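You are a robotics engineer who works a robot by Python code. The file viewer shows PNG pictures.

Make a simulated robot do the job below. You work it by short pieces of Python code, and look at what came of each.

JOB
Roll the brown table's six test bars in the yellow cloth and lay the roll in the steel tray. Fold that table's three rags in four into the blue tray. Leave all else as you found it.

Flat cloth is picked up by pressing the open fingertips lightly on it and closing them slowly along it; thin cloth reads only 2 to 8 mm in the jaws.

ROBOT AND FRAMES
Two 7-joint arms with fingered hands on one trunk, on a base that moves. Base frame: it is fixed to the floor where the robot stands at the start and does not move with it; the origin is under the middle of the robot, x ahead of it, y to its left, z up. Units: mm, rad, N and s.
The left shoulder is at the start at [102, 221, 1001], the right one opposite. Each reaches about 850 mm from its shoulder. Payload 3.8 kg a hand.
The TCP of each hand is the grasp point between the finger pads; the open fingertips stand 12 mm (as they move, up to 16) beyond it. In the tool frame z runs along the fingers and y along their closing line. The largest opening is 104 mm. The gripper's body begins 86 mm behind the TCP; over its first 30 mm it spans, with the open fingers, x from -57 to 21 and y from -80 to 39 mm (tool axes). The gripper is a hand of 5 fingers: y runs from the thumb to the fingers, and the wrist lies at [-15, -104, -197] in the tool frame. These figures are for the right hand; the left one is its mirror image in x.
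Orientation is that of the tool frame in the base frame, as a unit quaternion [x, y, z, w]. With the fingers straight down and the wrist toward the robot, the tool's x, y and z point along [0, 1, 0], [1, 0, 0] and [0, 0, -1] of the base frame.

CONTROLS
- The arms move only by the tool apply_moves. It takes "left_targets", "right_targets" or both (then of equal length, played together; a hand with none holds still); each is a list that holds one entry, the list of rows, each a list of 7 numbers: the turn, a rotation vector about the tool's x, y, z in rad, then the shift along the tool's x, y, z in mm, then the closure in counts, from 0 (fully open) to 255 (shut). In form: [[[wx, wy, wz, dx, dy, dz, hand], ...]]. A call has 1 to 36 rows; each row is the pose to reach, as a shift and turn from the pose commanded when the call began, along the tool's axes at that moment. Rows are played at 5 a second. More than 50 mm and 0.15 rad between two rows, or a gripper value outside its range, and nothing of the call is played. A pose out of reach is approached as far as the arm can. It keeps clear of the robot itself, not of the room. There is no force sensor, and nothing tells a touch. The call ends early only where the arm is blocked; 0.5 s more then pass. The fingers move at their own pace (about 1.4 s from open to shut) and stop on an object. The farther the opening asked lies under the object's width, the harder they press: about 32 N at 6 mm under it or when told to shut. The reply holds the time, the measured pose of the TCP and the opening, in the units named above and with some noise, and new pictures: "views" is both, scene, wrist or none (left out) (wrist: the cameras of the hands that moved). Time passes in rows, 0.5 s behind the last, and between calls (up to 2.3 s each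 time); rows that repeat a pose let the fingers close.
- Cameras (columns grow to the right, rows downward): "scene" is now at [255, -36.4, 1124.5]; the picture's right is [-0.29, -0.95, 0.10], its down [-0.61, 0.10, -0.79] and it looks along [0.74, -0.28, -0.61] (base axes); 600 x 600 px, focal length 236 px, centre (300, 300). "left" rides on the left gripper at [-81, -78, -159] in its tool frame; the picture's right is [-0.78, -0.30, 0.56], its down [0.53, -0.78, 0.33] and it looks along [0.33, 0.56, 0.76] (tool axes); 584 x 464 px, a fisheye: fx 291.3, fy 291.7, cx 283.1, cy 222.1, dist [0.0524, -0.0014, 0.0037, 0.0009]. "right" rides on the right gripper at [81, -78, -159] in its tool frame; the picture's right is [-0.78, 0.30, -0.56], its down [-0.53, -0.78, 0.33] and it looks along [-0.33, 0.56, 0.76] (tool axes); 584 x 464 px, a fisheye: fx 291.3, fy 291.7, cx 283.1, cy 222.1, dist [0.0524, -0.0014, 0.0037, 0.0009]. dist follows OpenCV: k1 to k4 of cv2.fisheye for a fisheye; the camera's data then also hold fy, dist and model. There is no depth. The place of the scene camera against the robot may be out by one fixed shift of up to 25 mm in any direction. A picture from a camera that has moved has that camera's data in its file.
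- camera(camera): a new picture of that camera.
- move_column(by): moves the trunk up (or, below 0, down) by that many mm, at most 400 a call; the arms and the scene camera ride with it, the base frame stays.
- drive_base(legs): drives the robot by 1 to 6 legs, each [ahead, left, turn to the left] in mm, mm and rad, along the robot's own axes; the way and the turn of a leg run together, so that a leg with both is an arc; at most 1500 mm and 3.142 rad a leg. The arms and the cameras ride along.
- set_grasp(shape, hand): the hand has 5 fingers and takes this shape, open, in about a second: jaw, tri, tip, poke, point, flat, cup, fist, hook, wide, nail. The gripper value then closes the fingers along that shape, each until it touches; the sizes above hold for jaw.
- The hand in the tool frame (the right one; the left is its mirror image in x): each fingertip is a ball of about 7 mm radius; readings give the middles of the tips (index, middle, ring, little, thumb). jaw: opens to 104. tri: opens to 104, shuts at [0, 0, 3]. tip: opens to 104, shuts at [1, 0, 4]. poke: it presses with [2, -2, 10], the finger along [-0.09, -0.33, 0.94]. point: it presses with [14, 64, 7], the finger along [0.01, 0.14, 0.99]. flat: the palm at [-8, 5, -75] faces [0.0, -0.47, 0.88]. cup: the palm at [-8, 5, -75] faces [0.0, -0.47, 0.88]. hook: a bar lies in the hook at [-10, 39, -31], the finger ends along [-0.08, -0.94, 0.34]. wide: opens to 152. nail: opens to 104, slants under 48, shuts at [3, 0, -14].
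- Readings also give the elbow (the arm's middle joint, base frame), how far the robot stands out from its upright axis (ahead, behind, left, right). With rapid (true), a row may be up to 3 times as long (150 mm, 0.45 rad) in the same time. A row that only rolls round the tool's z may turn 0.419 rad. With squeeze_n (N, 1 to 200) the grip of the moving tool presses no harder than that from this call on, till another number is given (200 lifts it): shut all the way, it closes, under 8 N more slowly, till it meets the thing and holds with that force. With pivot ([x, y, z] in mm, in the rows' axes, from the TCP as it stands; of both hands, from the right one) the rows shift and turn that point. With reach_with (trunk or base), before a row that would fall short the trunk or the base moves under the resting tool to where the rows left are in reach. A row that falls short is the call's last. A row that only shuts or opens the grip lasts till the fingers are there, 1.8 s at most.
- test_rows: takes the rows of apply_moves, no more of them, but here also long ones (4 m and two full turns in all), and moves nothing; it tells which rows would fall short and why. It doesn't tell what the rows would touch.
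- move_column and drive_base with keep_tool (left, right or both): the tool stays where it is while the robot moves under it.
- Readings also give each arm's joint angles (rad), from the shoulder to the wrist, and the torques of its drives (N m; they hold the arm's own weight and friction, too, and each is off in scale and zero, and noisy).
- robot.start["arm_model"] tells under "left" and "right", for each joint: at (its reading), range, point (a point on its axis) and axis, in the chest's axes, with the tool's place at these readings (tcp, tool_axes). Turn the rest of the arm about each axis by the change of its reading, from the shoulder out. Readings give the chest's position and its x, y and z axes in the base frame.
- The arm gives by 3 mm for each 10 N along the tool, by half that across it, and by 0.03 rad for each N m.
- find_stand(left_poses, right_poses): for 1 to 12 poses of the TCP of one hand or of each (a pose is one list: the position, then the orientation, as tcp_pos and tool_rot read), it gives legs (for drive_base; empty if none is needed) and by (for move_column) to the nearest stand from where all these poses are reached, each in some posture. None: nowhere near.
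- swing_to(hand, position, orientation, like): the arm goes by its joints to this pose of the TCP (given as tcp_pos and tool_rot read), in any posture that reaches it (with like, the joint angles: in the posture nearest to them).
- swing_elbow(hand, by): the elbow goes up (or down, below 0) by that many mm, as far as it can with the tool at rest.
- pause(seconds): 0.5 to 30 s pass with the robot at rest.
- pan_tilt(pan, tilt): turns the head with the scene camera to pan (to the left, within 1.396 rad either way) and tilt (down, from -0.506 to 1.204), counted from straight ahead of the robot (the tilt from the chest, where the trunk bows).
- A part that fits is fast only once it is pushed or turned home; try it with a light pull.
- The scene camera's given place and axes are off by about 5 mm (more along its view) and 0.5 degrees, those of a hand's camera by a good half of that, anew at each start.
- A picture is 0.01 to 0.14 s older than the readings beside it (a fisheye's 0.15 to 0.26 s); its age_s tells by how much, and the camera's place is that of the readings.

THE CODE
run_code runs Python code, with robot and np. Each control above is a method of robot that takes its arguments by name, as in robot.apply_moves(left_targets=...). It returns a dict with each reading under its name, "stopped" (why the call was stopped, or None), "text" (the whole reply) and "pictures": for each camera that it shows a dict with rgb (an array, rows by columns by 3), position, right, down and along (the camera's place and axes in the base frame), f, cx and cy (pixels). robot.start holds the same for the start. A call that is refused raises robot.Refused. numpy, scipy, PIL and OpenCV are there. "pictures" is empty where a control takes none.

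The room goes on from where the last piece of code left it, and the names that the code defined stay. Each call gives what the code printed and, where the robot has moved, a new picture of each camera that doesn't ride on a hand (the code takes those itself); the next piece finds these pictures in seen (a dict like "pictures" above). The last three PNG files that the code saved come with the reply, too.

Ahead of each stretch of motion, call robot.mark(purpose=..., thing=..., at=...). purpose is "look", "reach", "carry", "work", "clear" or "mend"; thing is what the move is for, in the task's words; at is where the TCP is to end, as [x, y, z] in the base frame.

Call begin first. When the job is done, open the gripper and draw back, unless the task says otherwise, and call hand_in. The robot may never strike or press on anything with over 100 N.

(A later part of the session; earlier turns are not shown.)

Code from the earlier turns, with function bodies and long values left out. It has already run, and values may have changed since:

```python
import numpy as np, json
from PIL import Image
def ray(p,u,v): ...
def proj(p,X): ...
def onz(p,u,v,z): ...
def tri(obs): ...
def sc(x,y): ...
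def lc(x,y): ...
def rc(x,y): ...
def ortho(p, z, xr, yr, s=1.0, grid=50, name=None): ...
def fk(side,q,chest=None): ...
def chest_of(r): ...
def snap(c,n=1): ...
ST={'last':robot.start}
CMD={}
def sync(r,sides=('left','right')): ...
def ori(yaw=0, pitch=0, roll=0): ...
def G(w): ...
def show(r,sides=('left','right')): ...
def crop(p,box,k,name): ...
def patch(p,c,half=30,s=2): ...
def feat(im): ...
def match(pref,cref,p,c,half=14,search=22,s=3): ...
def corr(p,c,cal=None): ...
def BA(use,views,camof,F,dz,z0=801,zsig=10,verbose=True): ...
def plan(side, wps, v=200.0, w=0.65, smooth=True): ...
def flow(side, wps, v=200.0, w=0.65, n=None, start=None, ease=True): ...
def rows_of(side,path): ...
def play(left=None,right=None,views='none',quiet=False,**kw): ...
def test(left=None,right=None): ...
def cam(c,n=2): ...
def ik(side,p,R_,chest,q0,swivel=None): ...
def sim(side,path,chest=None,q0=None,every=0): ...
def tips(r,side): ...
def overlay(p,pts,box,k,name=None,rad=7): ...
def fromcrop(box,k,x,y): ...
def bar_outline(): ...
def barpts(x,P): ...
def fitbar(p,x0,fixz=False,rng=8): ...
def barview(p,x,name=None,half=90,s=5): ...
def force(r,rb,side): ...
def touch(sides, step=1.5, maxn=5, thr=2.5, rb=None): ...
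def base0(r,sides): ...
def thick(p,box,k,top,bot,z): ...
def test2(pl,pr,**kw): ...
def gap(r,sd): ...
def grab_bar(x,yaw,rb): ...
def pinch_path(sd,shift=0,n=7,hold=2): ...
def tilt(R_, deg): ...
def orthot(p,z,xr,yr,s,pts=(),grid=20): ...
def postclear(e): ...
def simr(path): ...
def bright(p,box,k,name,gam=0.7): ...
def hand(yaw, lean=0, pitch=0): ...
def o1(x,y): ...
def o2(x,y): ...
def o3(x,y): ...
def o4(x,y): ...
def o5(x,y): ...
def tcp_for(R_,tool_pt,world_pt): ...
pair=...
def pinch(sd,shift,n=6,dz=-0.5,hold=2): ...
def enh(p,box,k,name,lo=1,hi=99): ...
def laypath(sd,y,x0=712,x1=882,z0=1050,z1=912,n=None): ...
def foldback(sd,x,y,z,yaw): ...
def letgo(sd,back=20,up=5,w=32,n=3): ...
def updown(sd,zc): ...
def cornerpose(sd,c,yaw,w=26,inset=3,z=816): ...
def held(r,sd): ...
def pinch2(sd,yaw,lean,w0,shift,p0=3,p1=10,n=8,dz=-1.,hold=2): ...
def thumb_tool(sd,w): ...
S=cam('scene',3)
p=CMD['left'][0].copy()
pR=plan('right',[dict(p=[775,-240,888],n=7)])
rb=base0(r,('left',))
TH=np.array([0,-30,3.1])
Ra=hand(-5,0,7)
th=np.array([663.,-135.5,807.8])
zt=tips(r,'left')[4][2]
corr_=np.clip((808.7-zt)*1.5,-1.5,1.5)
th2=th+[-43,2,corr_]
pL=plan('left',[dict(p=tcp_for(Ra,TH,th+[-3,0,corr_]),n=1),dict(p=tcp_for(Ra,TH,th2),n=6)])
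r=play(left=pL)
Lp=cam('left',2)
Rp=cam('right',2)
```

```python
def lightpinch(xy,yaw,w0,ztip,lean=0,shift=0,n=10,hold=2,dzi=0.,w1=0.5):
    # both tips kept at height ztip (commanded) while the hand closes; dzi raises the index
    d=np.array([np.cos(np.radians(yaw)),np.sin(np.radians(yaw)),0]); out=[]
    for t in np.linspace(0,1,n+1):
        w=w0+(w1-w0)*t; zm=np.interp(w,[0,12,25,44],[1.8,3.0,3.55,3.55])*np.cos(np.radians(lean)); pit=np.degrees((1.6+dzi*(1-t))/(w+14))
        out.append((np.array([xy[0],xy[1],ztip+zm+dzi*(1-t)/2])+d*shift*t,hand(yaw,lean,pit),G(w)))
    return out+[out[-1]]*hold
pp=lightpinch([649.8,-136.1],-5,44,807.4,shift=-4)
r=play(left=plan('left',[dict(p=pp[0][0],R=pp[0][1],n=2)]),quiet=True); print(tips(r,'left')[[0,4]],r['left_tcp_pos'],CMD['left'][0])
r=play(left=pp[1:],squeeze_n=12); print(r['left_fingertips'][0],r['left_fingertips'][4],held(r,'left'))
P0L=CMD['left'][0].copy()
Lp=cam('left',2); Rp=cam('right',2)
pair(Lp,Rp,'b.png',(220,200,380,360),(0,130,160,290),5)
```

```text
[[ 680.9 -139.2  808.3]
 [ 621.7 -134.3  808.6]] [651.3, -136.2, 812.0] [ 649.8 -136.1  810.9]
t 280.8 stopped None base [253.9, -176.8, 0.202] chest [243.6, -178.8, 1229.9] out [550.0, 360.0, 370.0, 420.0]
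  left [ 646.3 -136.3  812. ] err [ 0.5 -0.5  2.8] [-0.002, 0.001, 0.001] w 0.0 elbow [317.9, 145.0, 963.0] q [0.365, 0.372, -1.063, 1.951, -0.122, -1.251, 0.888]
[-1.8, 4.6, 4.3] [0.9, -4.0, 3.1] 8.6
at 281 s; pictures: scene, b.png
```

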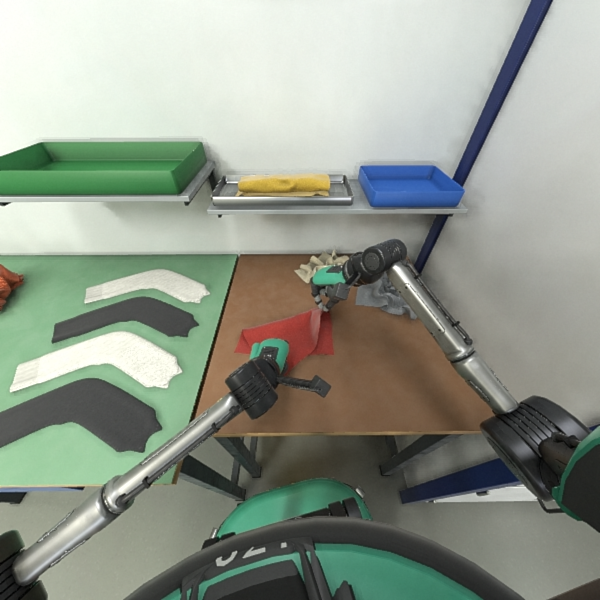

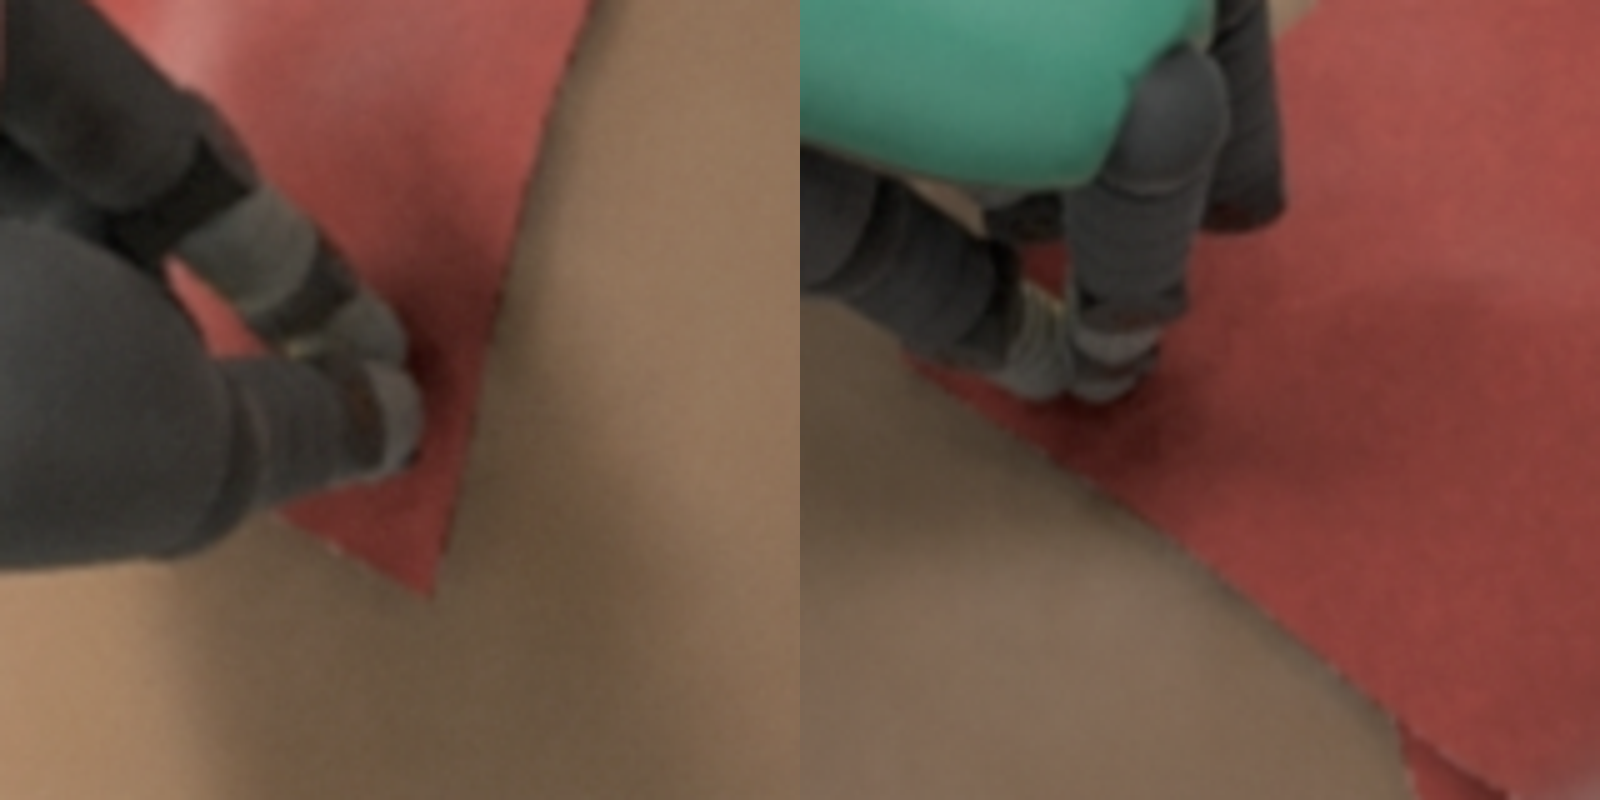

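```python
c1=onz(Lp,220+432/5,200+600/5,801); e1=onz(Lp,220+600/5,200+2/5,801); e2=onz(Lp,220+275/5,200+512/5,801); print(c1,e1,e2)
a1=np.degrees(np.arctan2(*(e1-c1)[[1,0]])); a2=np.degrees(np.arctan2(*(e2-c1)[[1,0]])); print(a1,a2)
def U(a): return np.array([np.cos(np.radians(a)),np.sin(np.radians(a)),0.])
yaw=-43; w0=36
pc=c1+U(yaw)*(8+w0/2+7)+U(yaw+90)*12; print(pc)
p=CMD['left'][0]
robot.mark(purpose='mend',thing='red rag',at=[pc[0],pc[1],809])
pL=flow('left',[dict(p=p+[0,0,10],t=0.2),dict(p=[pc[0],pc[1],818],R=hand(yaw,0,1.5),g=G(w0)),dict(p=[pc[0],pc[1],809.3],t=0.5)]); sim('left',pL)
r=play(left=pL); print(tips(r,'left')[[0,4]],r['left_fingertips'][0],r['left_fingertips'][4])
Lp=cam('left',2); Rp=cam('right',2)
Image.fromarray(np.hstack([orthot(Lp,801,(580,720),(-210,-70),5,tips(r,'left')[[0,4]],10),orthot(Rp,801,(580,720),(-210,-70),5,tips(r,'left')[[0,4]],10)])).save('a.png')
```

```text
[ 613.5 -133.3  801. ] [ 675.5 -192.6  801. ] [ 637.8 -115.6  801. ]
-43.7253172589087 35.98677001434204
[ 645.8 -147.   801. ]
left end elbow [ 363.7  190.5 1005. ] wrist [ 575.9  -61.3 1003.7] q [0.62, 0.5, -1.14, 1.86, 0.57, -0.98, 0.22] worst 0.1 min-y elbow [318.5 146.  963.5]
t 283.0 stopped None base [253.9, -176.7, 0.202] chest [243.7, -178.6, 1230.2] out [550.0, 360.0, 410.0, 420.0]
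  left [ 647.3 -147.   811.4] err [ 1.5 -0.   2.1] [0.002, -0.004, -0.001] w 34.6 elbow [366.0, 190.9, 1006.0] q [0.625, 0.501, -1.143, 1.861, 0.581, -0.979, 0.216]
[[ 665.3 -164.3  807.9]
 [ 629.1 -128.9  808.7]] [-0.4, 24.9, 4.1] [0.8, -25.7, 2.1]
at 283 s; pictures: scene, a.png
```

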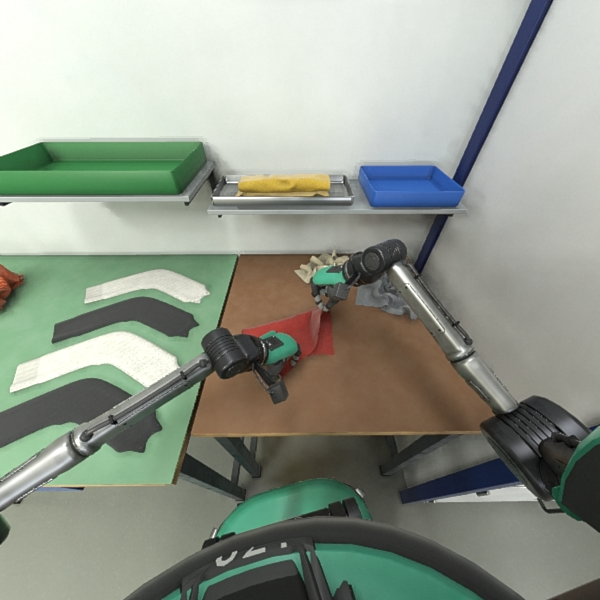

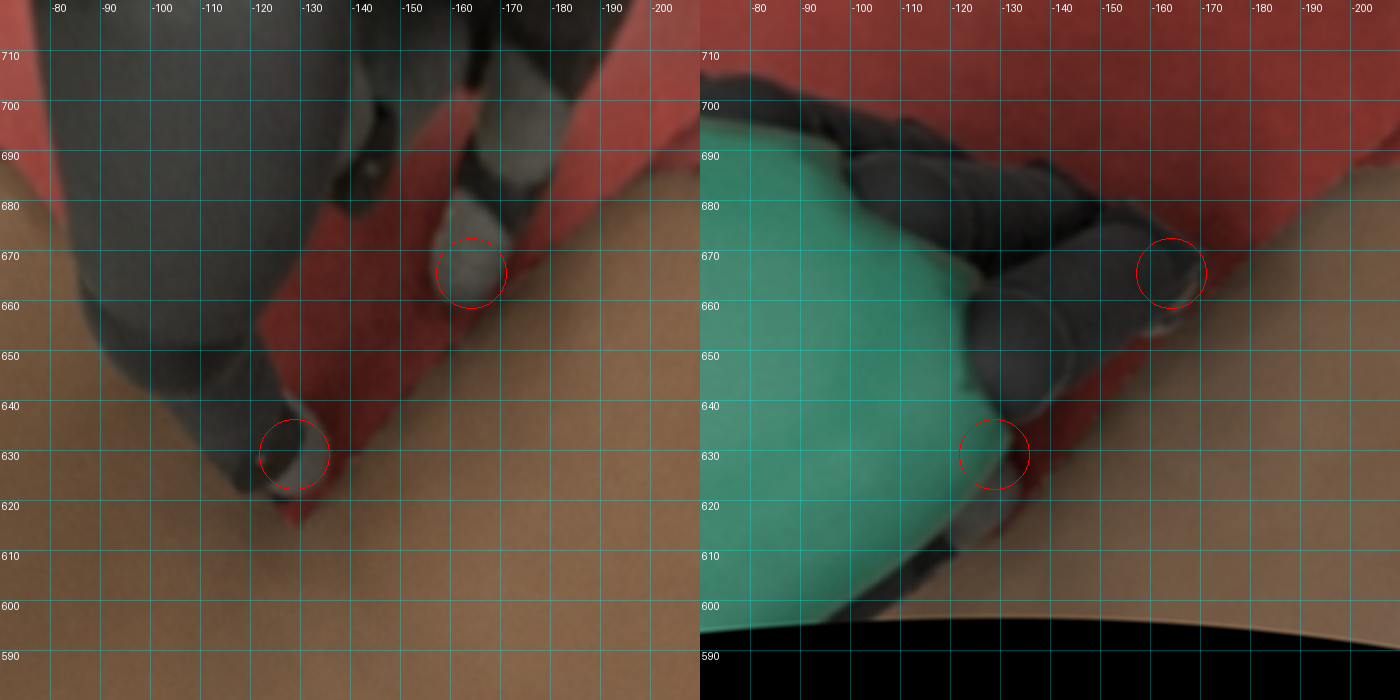

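```python
r=play(left=pinch2('left',-43,0,36,4,2.4,4.5,n=8,dz=-1.0),squeeze_n=12); print(r['left_fingertips'][0],r['left_fingertips'][4],held(r,'left'))
P0L=CMD['left'][0].copy()
Lp=cam('left',2); Rp=cam('right',2)
pair(Lp,Rp,'b.png',(220,200,380,360),(0,130,160,290),5)
```

```text
t 285.2 stopped None base [253.9, -176.7, 0.202] chest [243.9, -178.6, 1230.1] out [550.0, 360.0, 410.0, 420.0]
  left [ 649.4 -149.5  810.3] err [0.6 0.2 2. ] [-0.003, 0.002, 0.003] w 9.3 elbow [358.0, 194.0, 1004.1] q [0.597, 0.518, -1.138, 1.869, 0.553, -0.909, 0.213]
[-1.4, 6.4, 2.4] [-1.1, -8.0, 0.9] 14.4
at 285 s; pictures: scene, b.png
```

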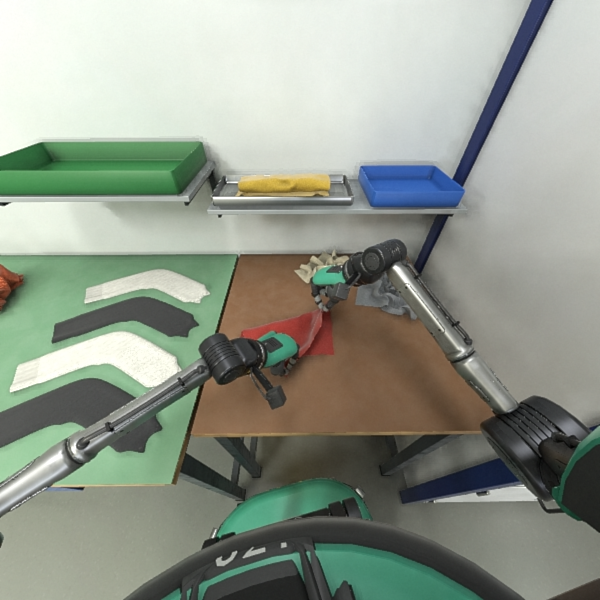

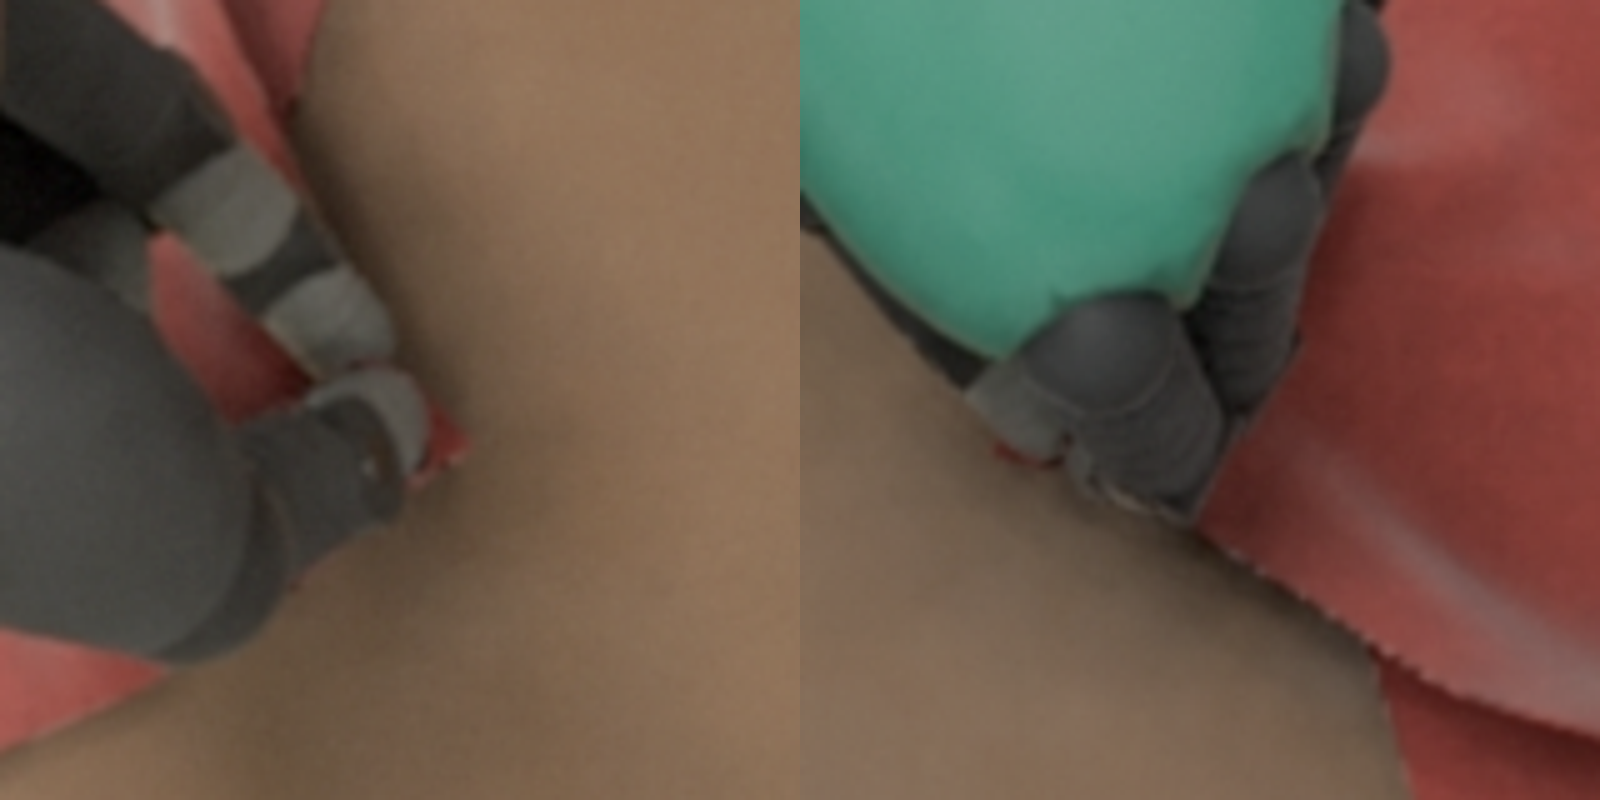

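```python
robot.mark(purpose='mend',thing='red rag',at=[828,-68,902])
pL=flow('left',[dict(p=P0L+[14,10,26]),dict(p=[735,-92,885],R=hand(-60,0,2)),dict(p=[828,-68,902],R=hand(-72,6,0))],v=130)
pR=flow('right',[dict(p=[790,-243,898],t=1),dict(p=[838,-243,902],R=hand(58,6),t=1)],n=len(pL))
print([round(np.linalg.norm(a[0]-b[0])) for a,b in zip(pL,pR)]); sim('left',pL); simr(pR)
r=play(pL,pR); print(held(r,'left'),held(r,'right'))
S=cam('scene',2); Rp=cam('right',2); Lp=cam('left',2)
ortho(S,802,(620,900),(-330,80),3,20,'a.png')
Image.fromarray(np.hstack([Lp['rgb'],Rp['rgb']])).resize((584*3,464*3//2),Image.BICUBIC).save('b.png')
```

```text
[164, 159, 158, 160, 162, 165, 169, 172, 175]
left end elbow [ 507.3  104.6 1125.3] wrist [ 829.4   42.3 1096.6] q [1.23, 0.1, -1.02, 0.67, 1.54, -1.28, -1.06] worst 0.2 min-y elbow [ 507.3  104.6 1125.3]
post clearance of the elbow centre 133 at [ 450.2 -489.3  981.8] end elbow [ 497.9 -474.2 1005.7] q [0.56, 0.45, -0.32, 1.61, 0.8, -1.32, -0.5] err 0.0
t 287.5 stopped None base [253.9, -176.8, 0.202] chest [244.9, -179.3, 1229.9] out [660.0, 360.0, 330.0, 420.0]
  left [829.1 -68.6 901.8] err [ 1.1 -0.6 -0.2] [-0.001, -0.001, 0.0] w 9.1 elbow [507.2, 103.1, 1121.9] q [1.213, 0.094, -0.977, 0.672, 1.504, -1.293, -1.061]
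  right [ 838.8 -244.1  900.8] err [ 0.8 -1.1 -1.2] [-0.001, -0.001, 0.001] w 6.3 elbow [497.9, -475.1, 1006.1] q [0.553, 0.456, -0.326, 1.614, 0.798, -1.312, -0.501]
15.3 12.4
at 288 s; pictures: scene, a.png, b.png
```

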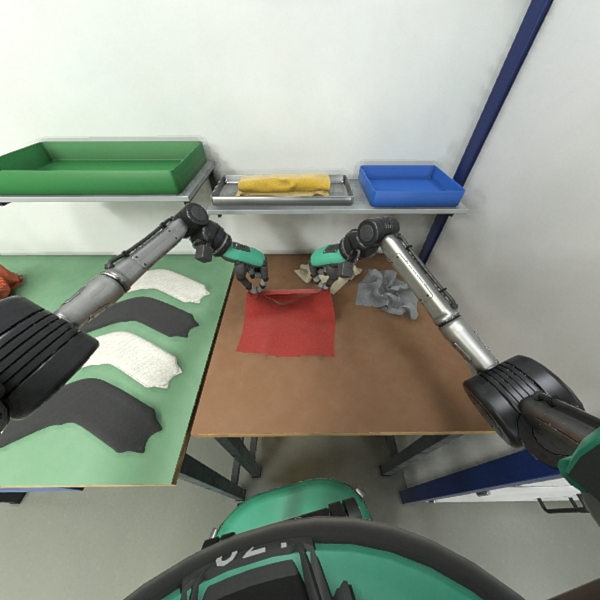

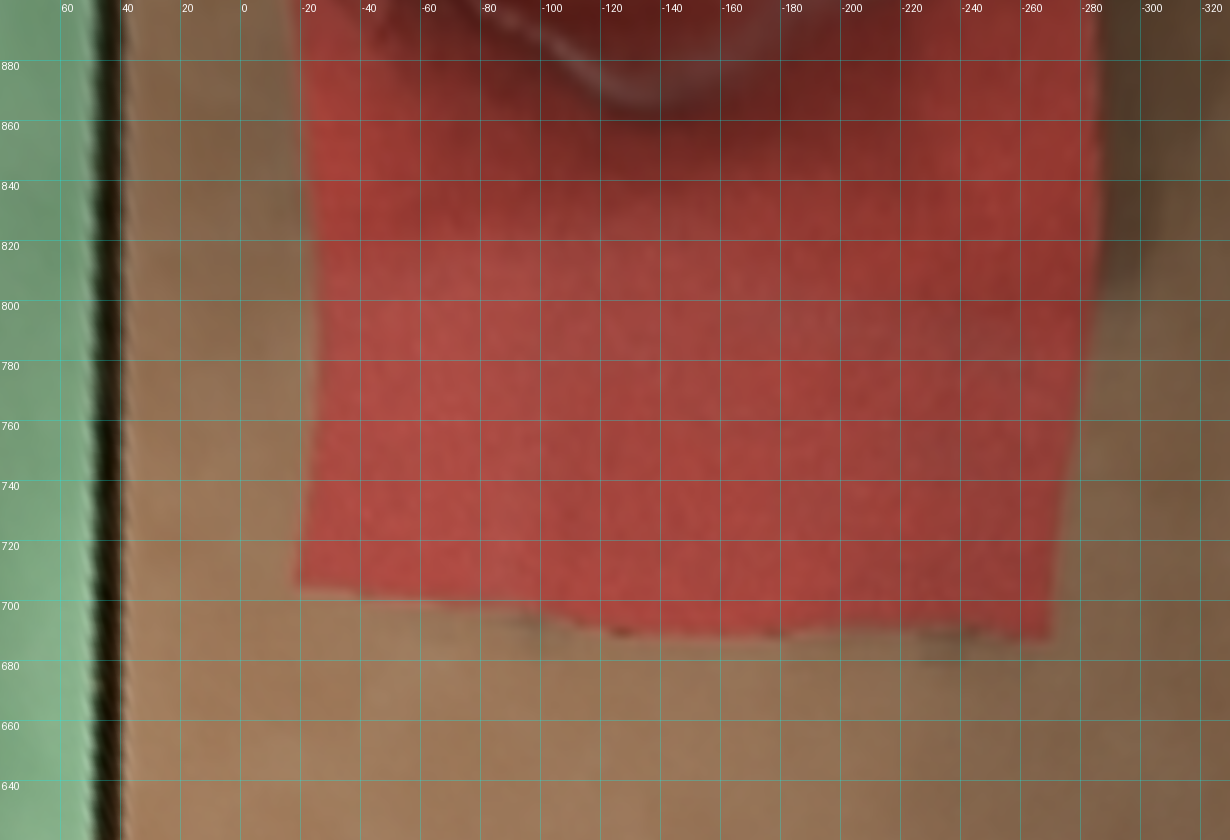

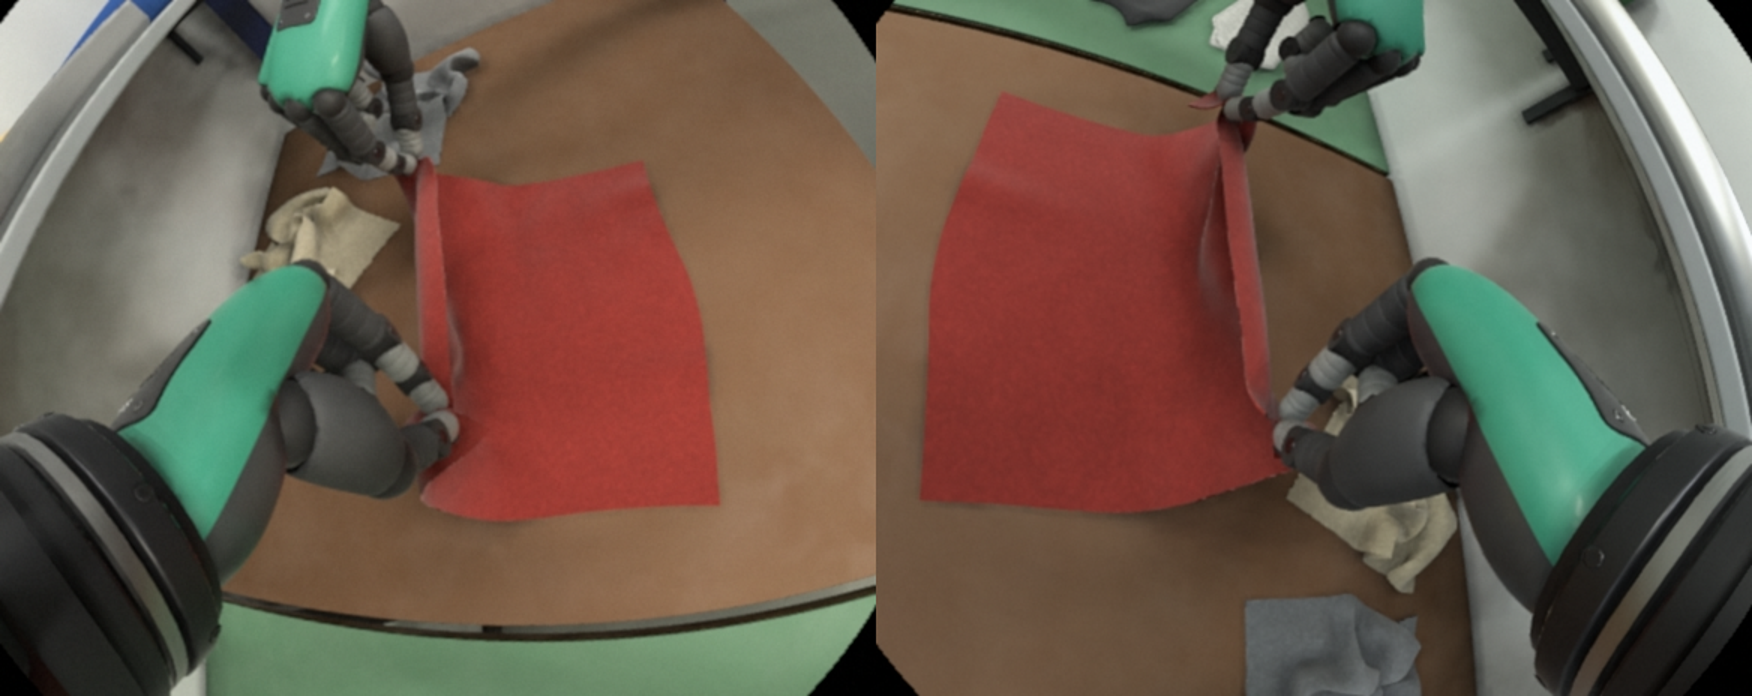

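```python
def foldback(sd,x,y,z,yaw,n=11):
    p0=CMD[sd][0]
    return flow(sd,[dict(p=[x+78,(p0[1]+y)/2,892],R=hand(yaw,4*np.sign(yaw))),dict(p=[x+26,y,856],R=hand(yaw,0)),dict(p=[x-3,y,z+10]),dict(p=[x,y,z],t=0.3)],v=110,n=n)
pL=foldback('left',708,-70,814,-75); pR=foldback('right',709,-243,812,58)
print(len(pL),len(pR)); sim('left',pL); simr(pR)
robot.mark(purpose='work',thing='red rag',at=[709,-243,812])
r=play(pL,pR); print(held(r,'left'),held(r,'right'))
S=cam('scene',2); Rp=cam('right',2); Lp=cam('left',2)
ortho(S,804,(620,900),(-330,80),3,20,'a.png')
Image.fromarray(np.hstack([Lp['rgb'],Rp['rgb']])).resize((584*3,464*3//2),Image.BICUBIC).save('b.png')
Image.fromarray(np.hstack([orthot(Lp,803,(660,860),(-180,0),4,tips(r,'left')[[0,4]]),orthot(Rp,803,(660,860),(-300,-120),4,tips(r,'right')[[0,4]])])).save('c.png')
```

```text
11 11
left end elbow [ 410.6  197.  1043.5] wrist [ 695.4   34.7 1011.2] q [0.83, 0.49, -1.07, 1.45, 1.35, -1.07, -0.85] worst 0.2 min-y elbow [ 488.   136.6 1100.7]
post clearance of the elbow centre 110 at [ 400.4 -516.5  973.7] end elbow [ 391.  -516.   970.9] q [0.1, 0.52, -0.28, 1.92, 0.77, -1.17, -0.43] err 0.0
t 290.6 stopped None base [253.9, -176.8, 0.202] chest [244.3, -178.7, 1229.6] out [530.0, 360.0, 410.0, 430.0]
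  left [709.4 -69.5 813.3] err [ 1.4  0.5 -0.7] [0.001, 0.004, -0.003] w 9.1 elbow [412.0, 198.0, 1044.8] q [0.846, 0.492, -1.084, 1.443, 1.361, -1.054, -0.85]
  right [ 710.  -243.3  811. ] err [ 1.  -0.3 -1. ] [0.0, 0.0, 0.001] w 6.3 elbow [389.9, -513.9, 970.0] q [0.096, 0.511, -0.272, 1.911, 0.773, -1.175, -0.435]
15.3 12.4
at 291 s; pictures: scene, a.png, b.png, c.png
```

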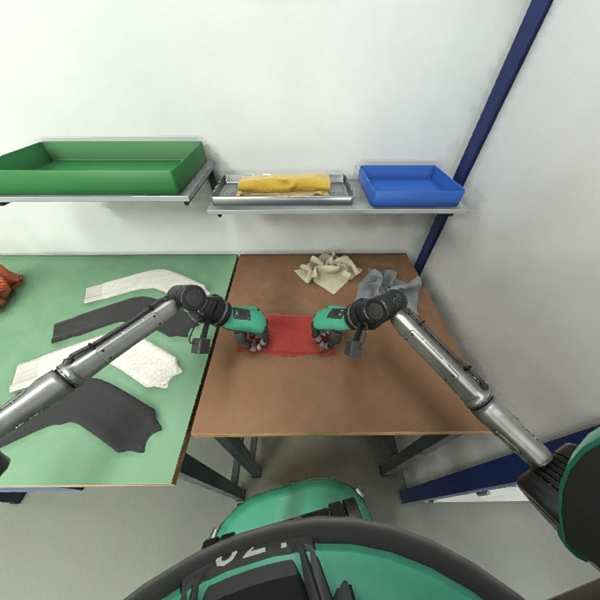

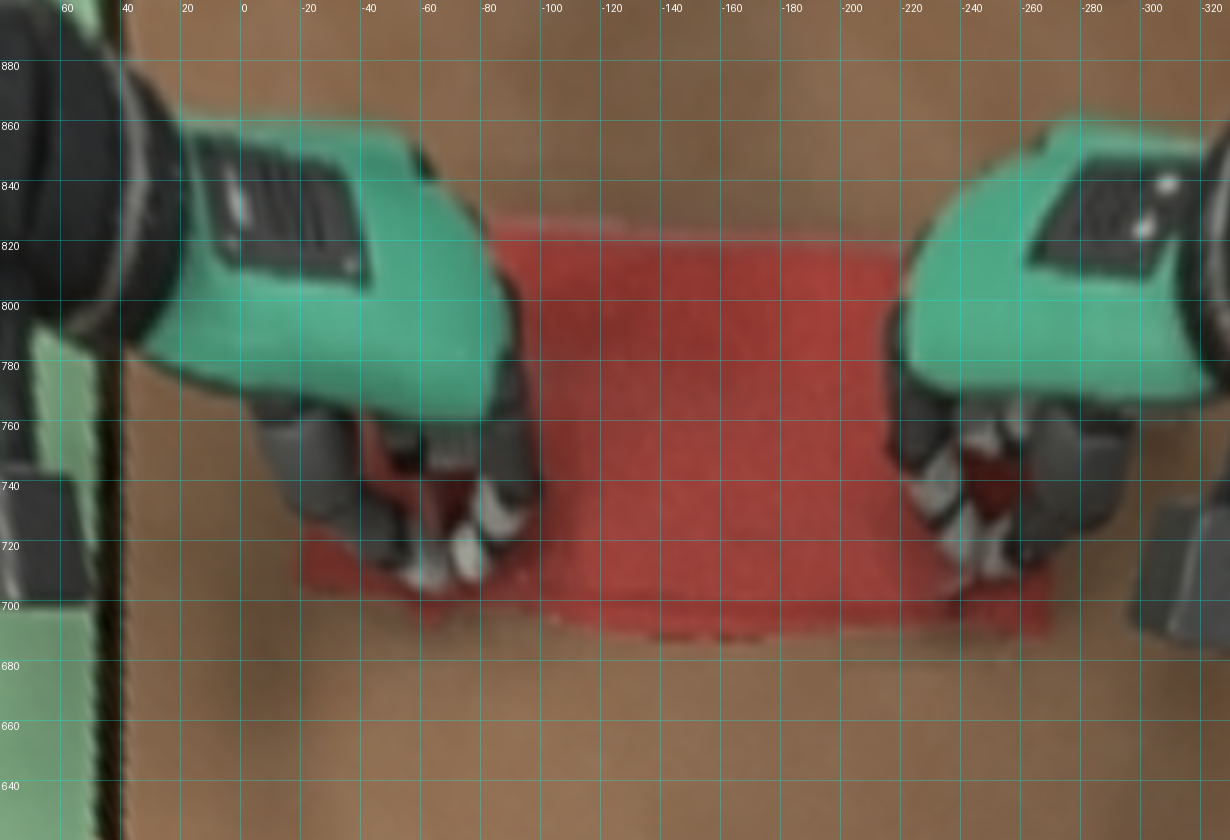

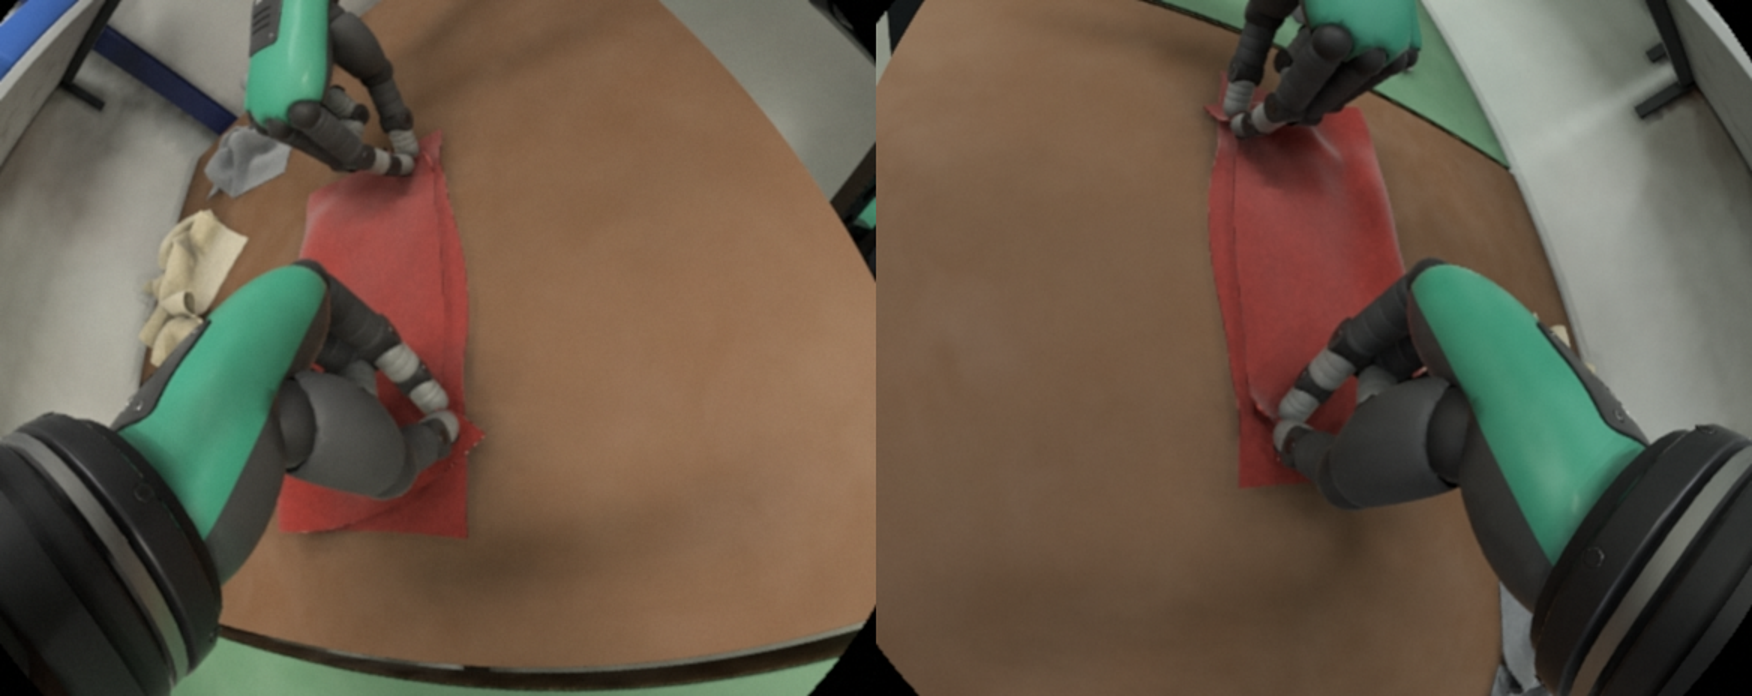

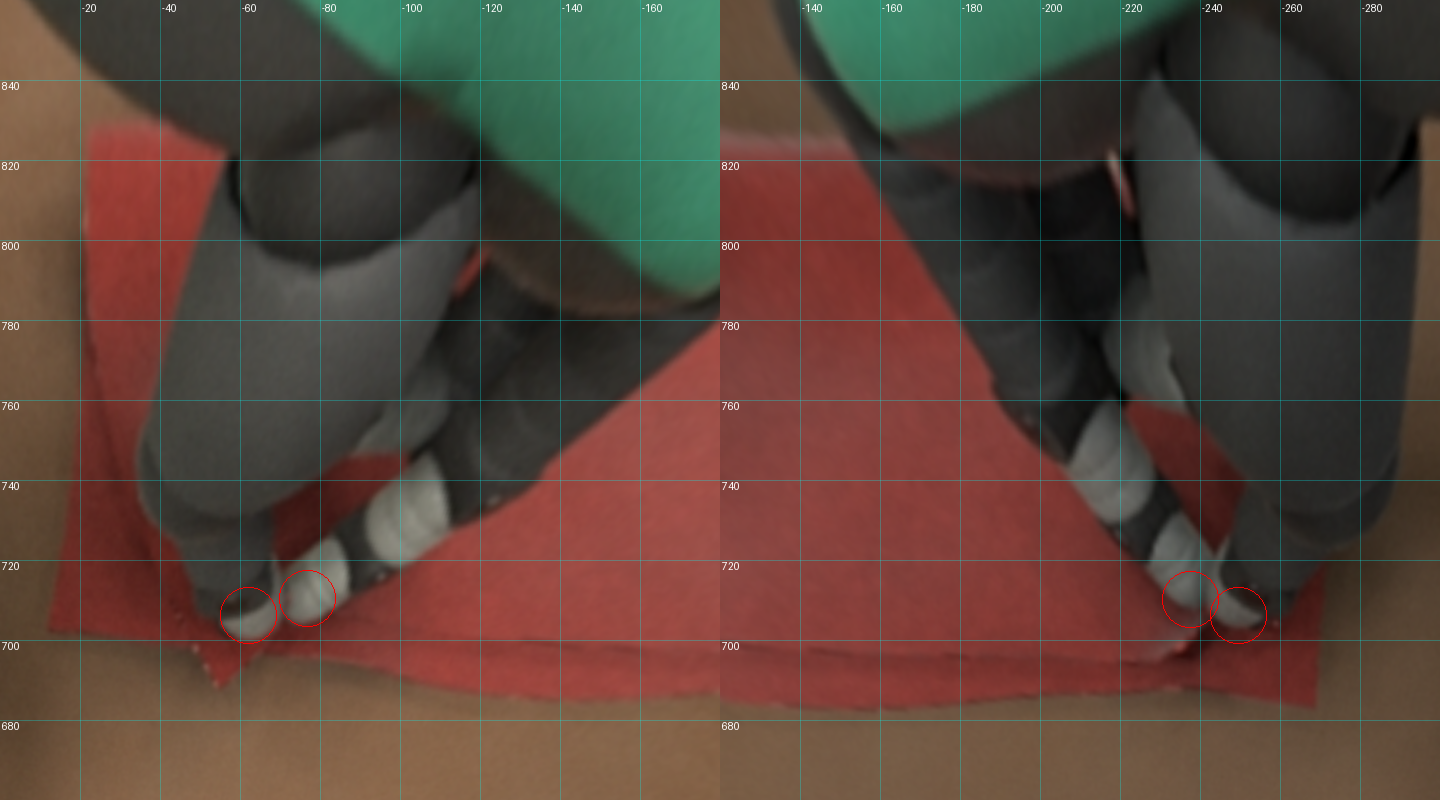

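```python
robot.mark(purpose='clear',thing='red rag',at=[765,-60,880])
pL=letgo('left',back=19,up=1,w=36,n=4); pR=letgo('right',back=17,up=1,w=30,n=4)
pR=[(p+np.array([-4,0,0])*(i+1)/4,R_,g) for i,(p,R_,g) in enumerate(pR)]
pL+=flow('left',[dict(p=pL[-1][0]+[-3,8,28]),dict(p=[650,90,905]),dict(p=[590,215,930],R=hand(-60,0))],start=pL[-1],v=200)
pR+=flow('right',[dict(p=pR[-1][0]+[3,0,28]),dict(p=[745,-190,875],R=hand(35,5),t=0.8),dict(p=[765,-60,868],R=hand(-4,18),g=G(36))],start=pR[-1],v=150)
print(len(pL),len(pR)); sim('left',pL); simr(pR)
for i in range(0,len(pR),2):
    a=pL[min(i,len(pL)-1)]; b=pR[i]; print(i,np.round(a[0]),np.round(b[0]),np.round(b[0]+b[1].apply([81,-78,-159])))
test2(pL,pR)
for e in((752,-262,830,-50),(752,-262,830,-40)):
    simr(pR+flow('right',[dict(p=[768,-31,808],R=hand(-4,25)),dict(p=[760,-145,915],R=hand(-4,-10)),dict(p=e[:3],R=hand(-4,e[3]))],start=pR[-1]))
```

```text
13 15
left end elbow [ 228.   336.7 1188.2] wrist [ 550.8  312.9 1127.2] q [0.57, 1.44, -0.73, 1.84, 1.98, -1.03, -1.09] worst 0.0 min-y elbow [ 409.6  201.3 1045.8]
post clearance of the elbow centre 105 at [ 384.4 -529.   976.6] end elbow [ 473.5 -268.4 1002.4] q [0.62, -0.24, -0.7, 1.27, -0.51, -1.68, 0.79] err 0.1
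0 [707. -65. 814.] [ 706. -247.  812.] [ 596. -270.  971.]
2 [704. -56. 815.] [ 699. -254.  813.] [ 589. -277.  972.]
4 [699. -41. 847.] [ 699. -257.  841.] [ 589. -280. 1000.]
6 [679.  15. 882.] [ 720. -235.  865.] [ 603. -232. 1020.]
8 [651.  87. 904.] [ 744. -194.  875.] [ 625. -164. 1027.]
10 [623. 150. 920.] [ 754. -154.  875.] [ 644.  -87. 1020.]
12 [590. 215. 930.] [ 762. -110.  873.] [ 668.   -8. 1010.]
14 [590. 215. 930.] [765. -60. 868.] [696.  71. 994.]
15 every row is in reach
post clearance of the elbow centre 105 at [ 384.4 -529.   976.6] end elbow [ 309.7 -454.5  942. ] q [-0.14, 0.2, 0.12, 1.86, 0.91, -0.85, 0.28] err 0.0
post clearance of the elbow centre 105 at [ 384.4 -529.   976.6] end elbow [ 316.2 -454.7  941.7] q [-0.12, 0.21, 0.07, 1.93, 0.65, -0.93, 0.41] err 0.0
at 291 s; pictures: scene
```

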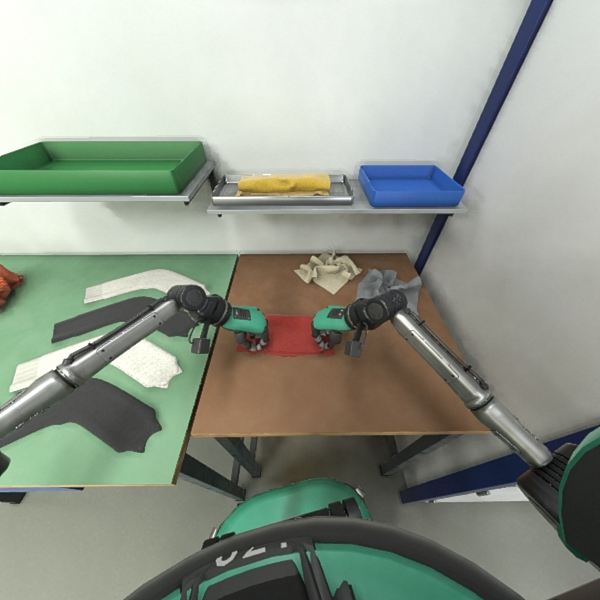

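```python
pL=letgo('left',back=19,up=1,w=36,n=4)
pL+=flow('left',[dict(p=pL[-1][0]+[-3,8,28]),dict(p=[660,85,895]),dict(p=[615,205,910],R=hand(-50,0))],start=pL[-1],v=200)
r=play(pL,pR)
S=cam('scene',2); Rp=cam('right',2); Lp=cam('left',2)
ortho(S,804,(620,900),(-330,80),3,20,'a.png')
Image.fromarray(np.hstack([Lp['rgb'],Rp['rgb']])).resize((584*3,464*3//2),Image.BICUBIC).save('b.png')
ortho(Rp,804,(620,900),(-330,80),3,20,'c.png')
```

```text
t 294.1 stopped None base [253.9, -176.7, 0.202] chest [244.5, -178.8, 1229.2] out [580.0, 360.0, 570.0, 340.0]
  left [616.  205.5 910.1] err [1.  0.5 0.1] [0.002, 0.001, 0.0] w 35.1 elbow [239.9, 334.1, 1172.2] q [0.609, 1.375, -0.785, 1.841, 1.827, -0.92, -0.864]
  right [765.9 -60.5 866.6] err [ 0.9 -0.5 -1.4] [-0.003, -0.003, 0.007] w 35.1 elbow [510.1, -294.1, 1016.9] q [0.757, -0.112, -0.906, 1.26, -0.248, -1.737, 0.949]
at 294 s; pictures: scene, a.png, b.png, c.png
```

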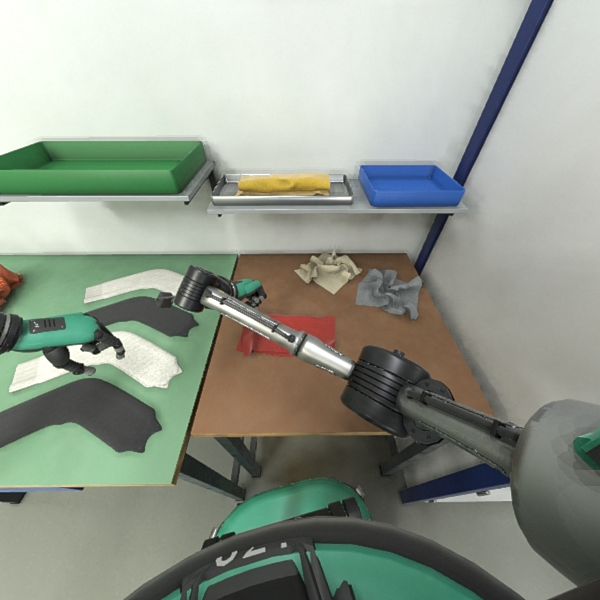

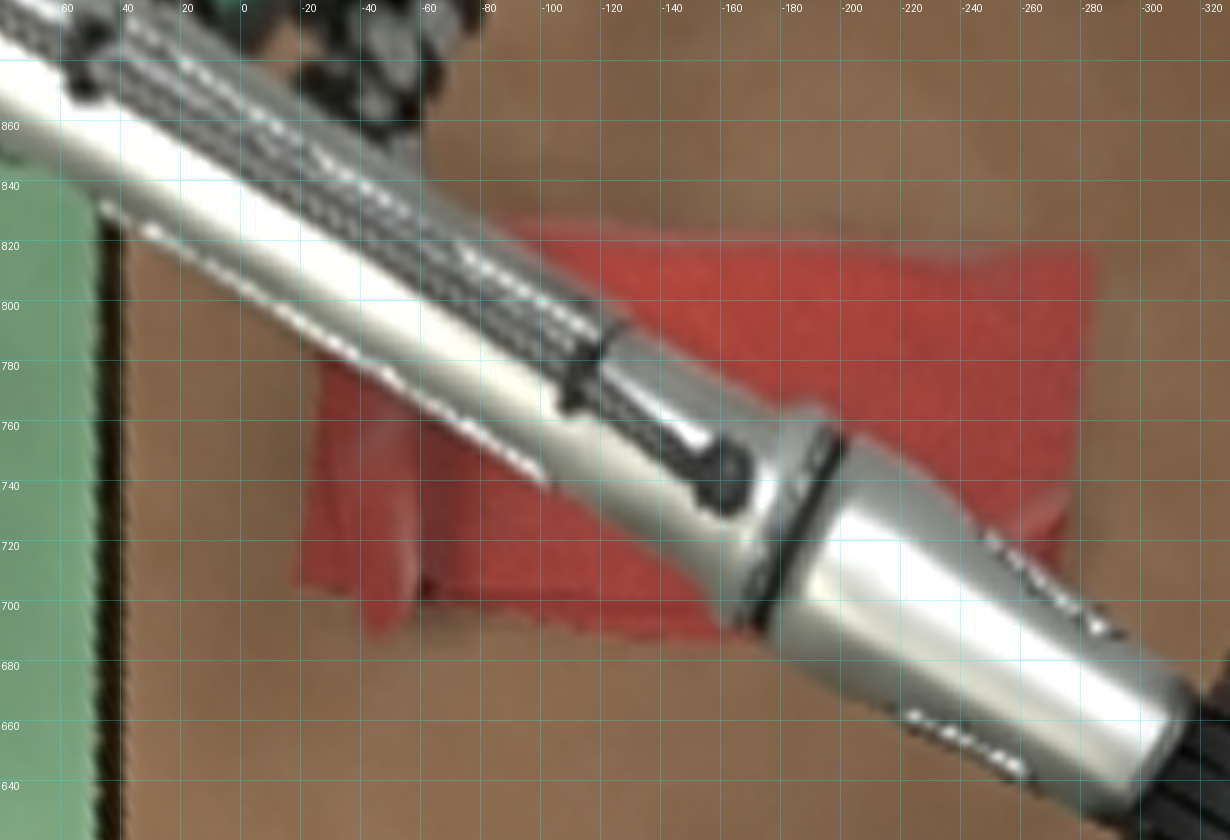

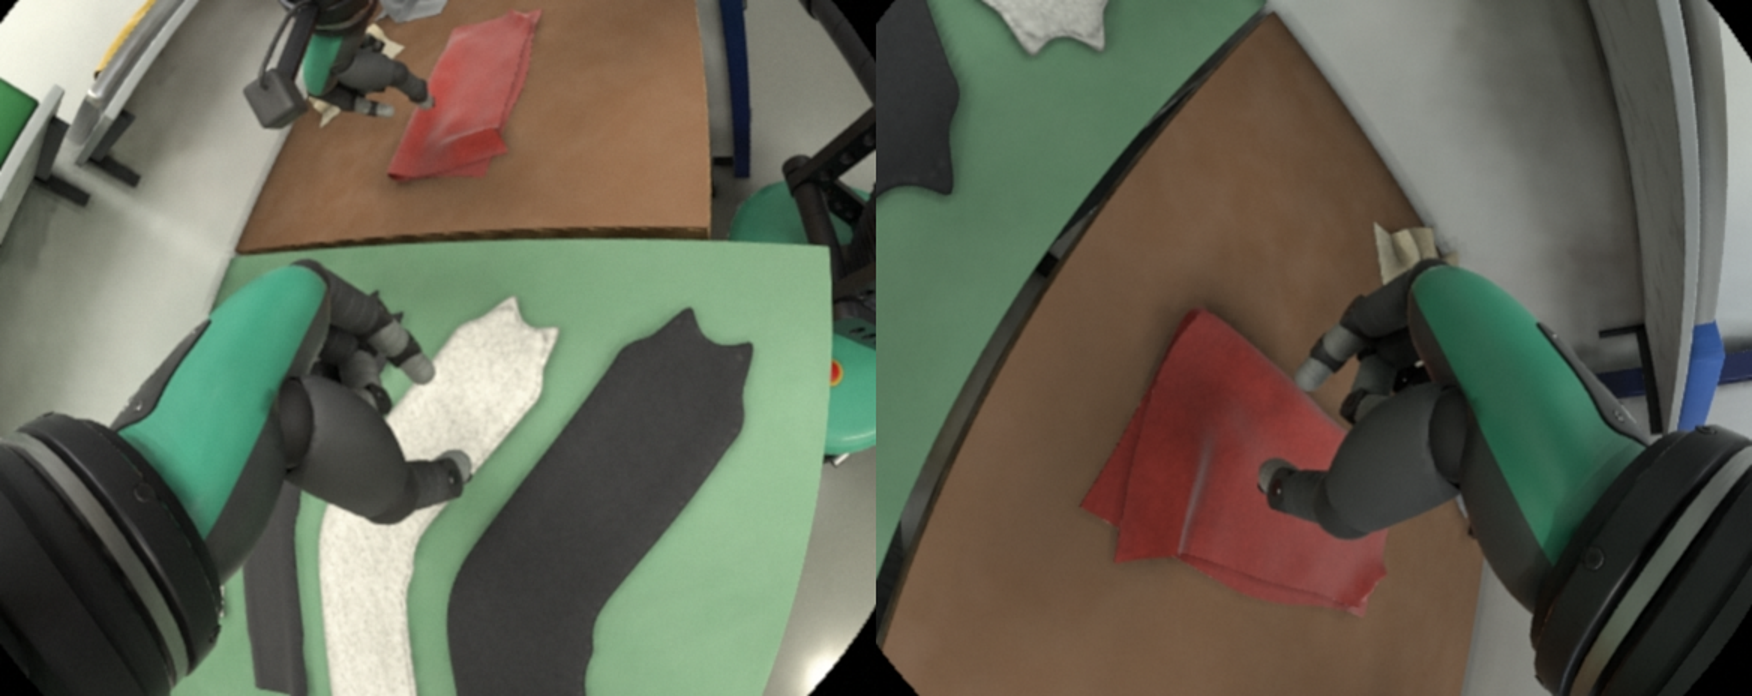

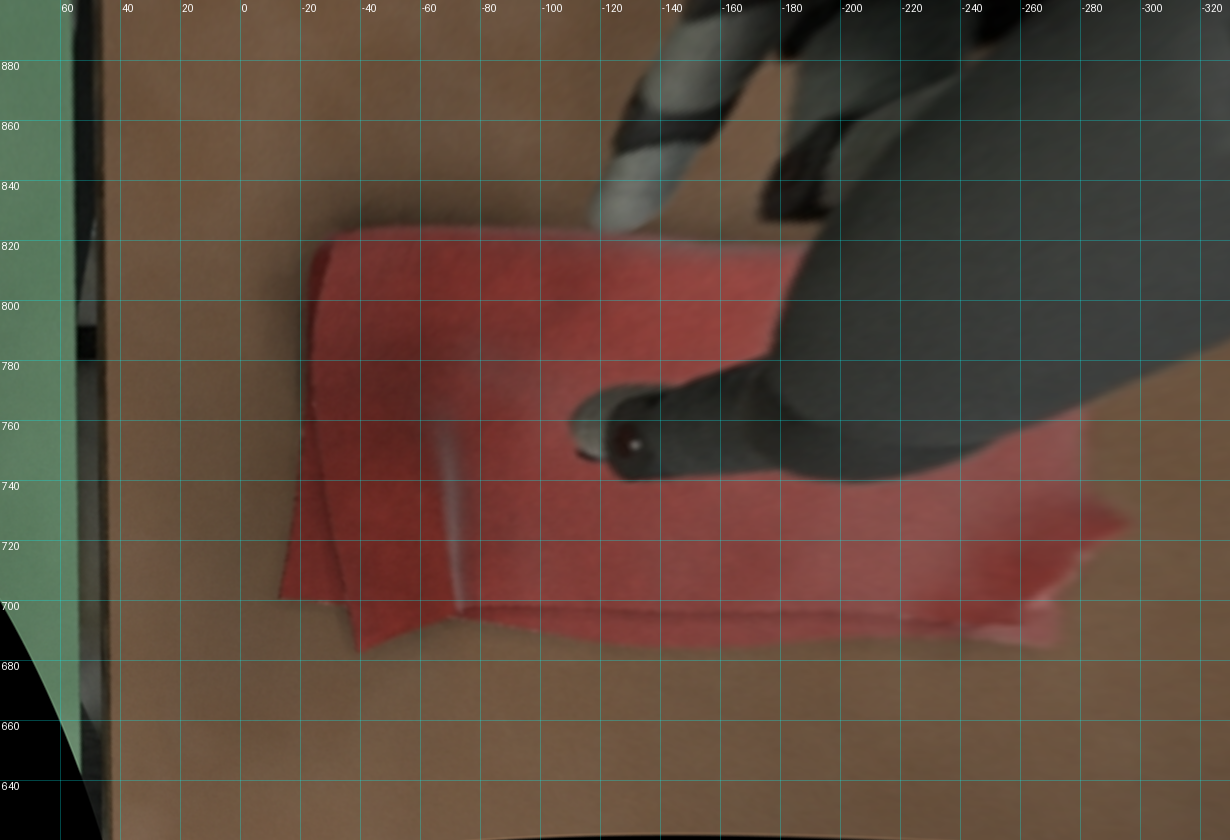

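```python
Rp=cam('right',4); Lp=cam('left',4)
enh(Rp,(120,190,360,430),5,'a.png'); enh(Lp,(240,0,380,140),8,'b.png')
```

```text
at 294 s; pictures: a.png, b.png
```

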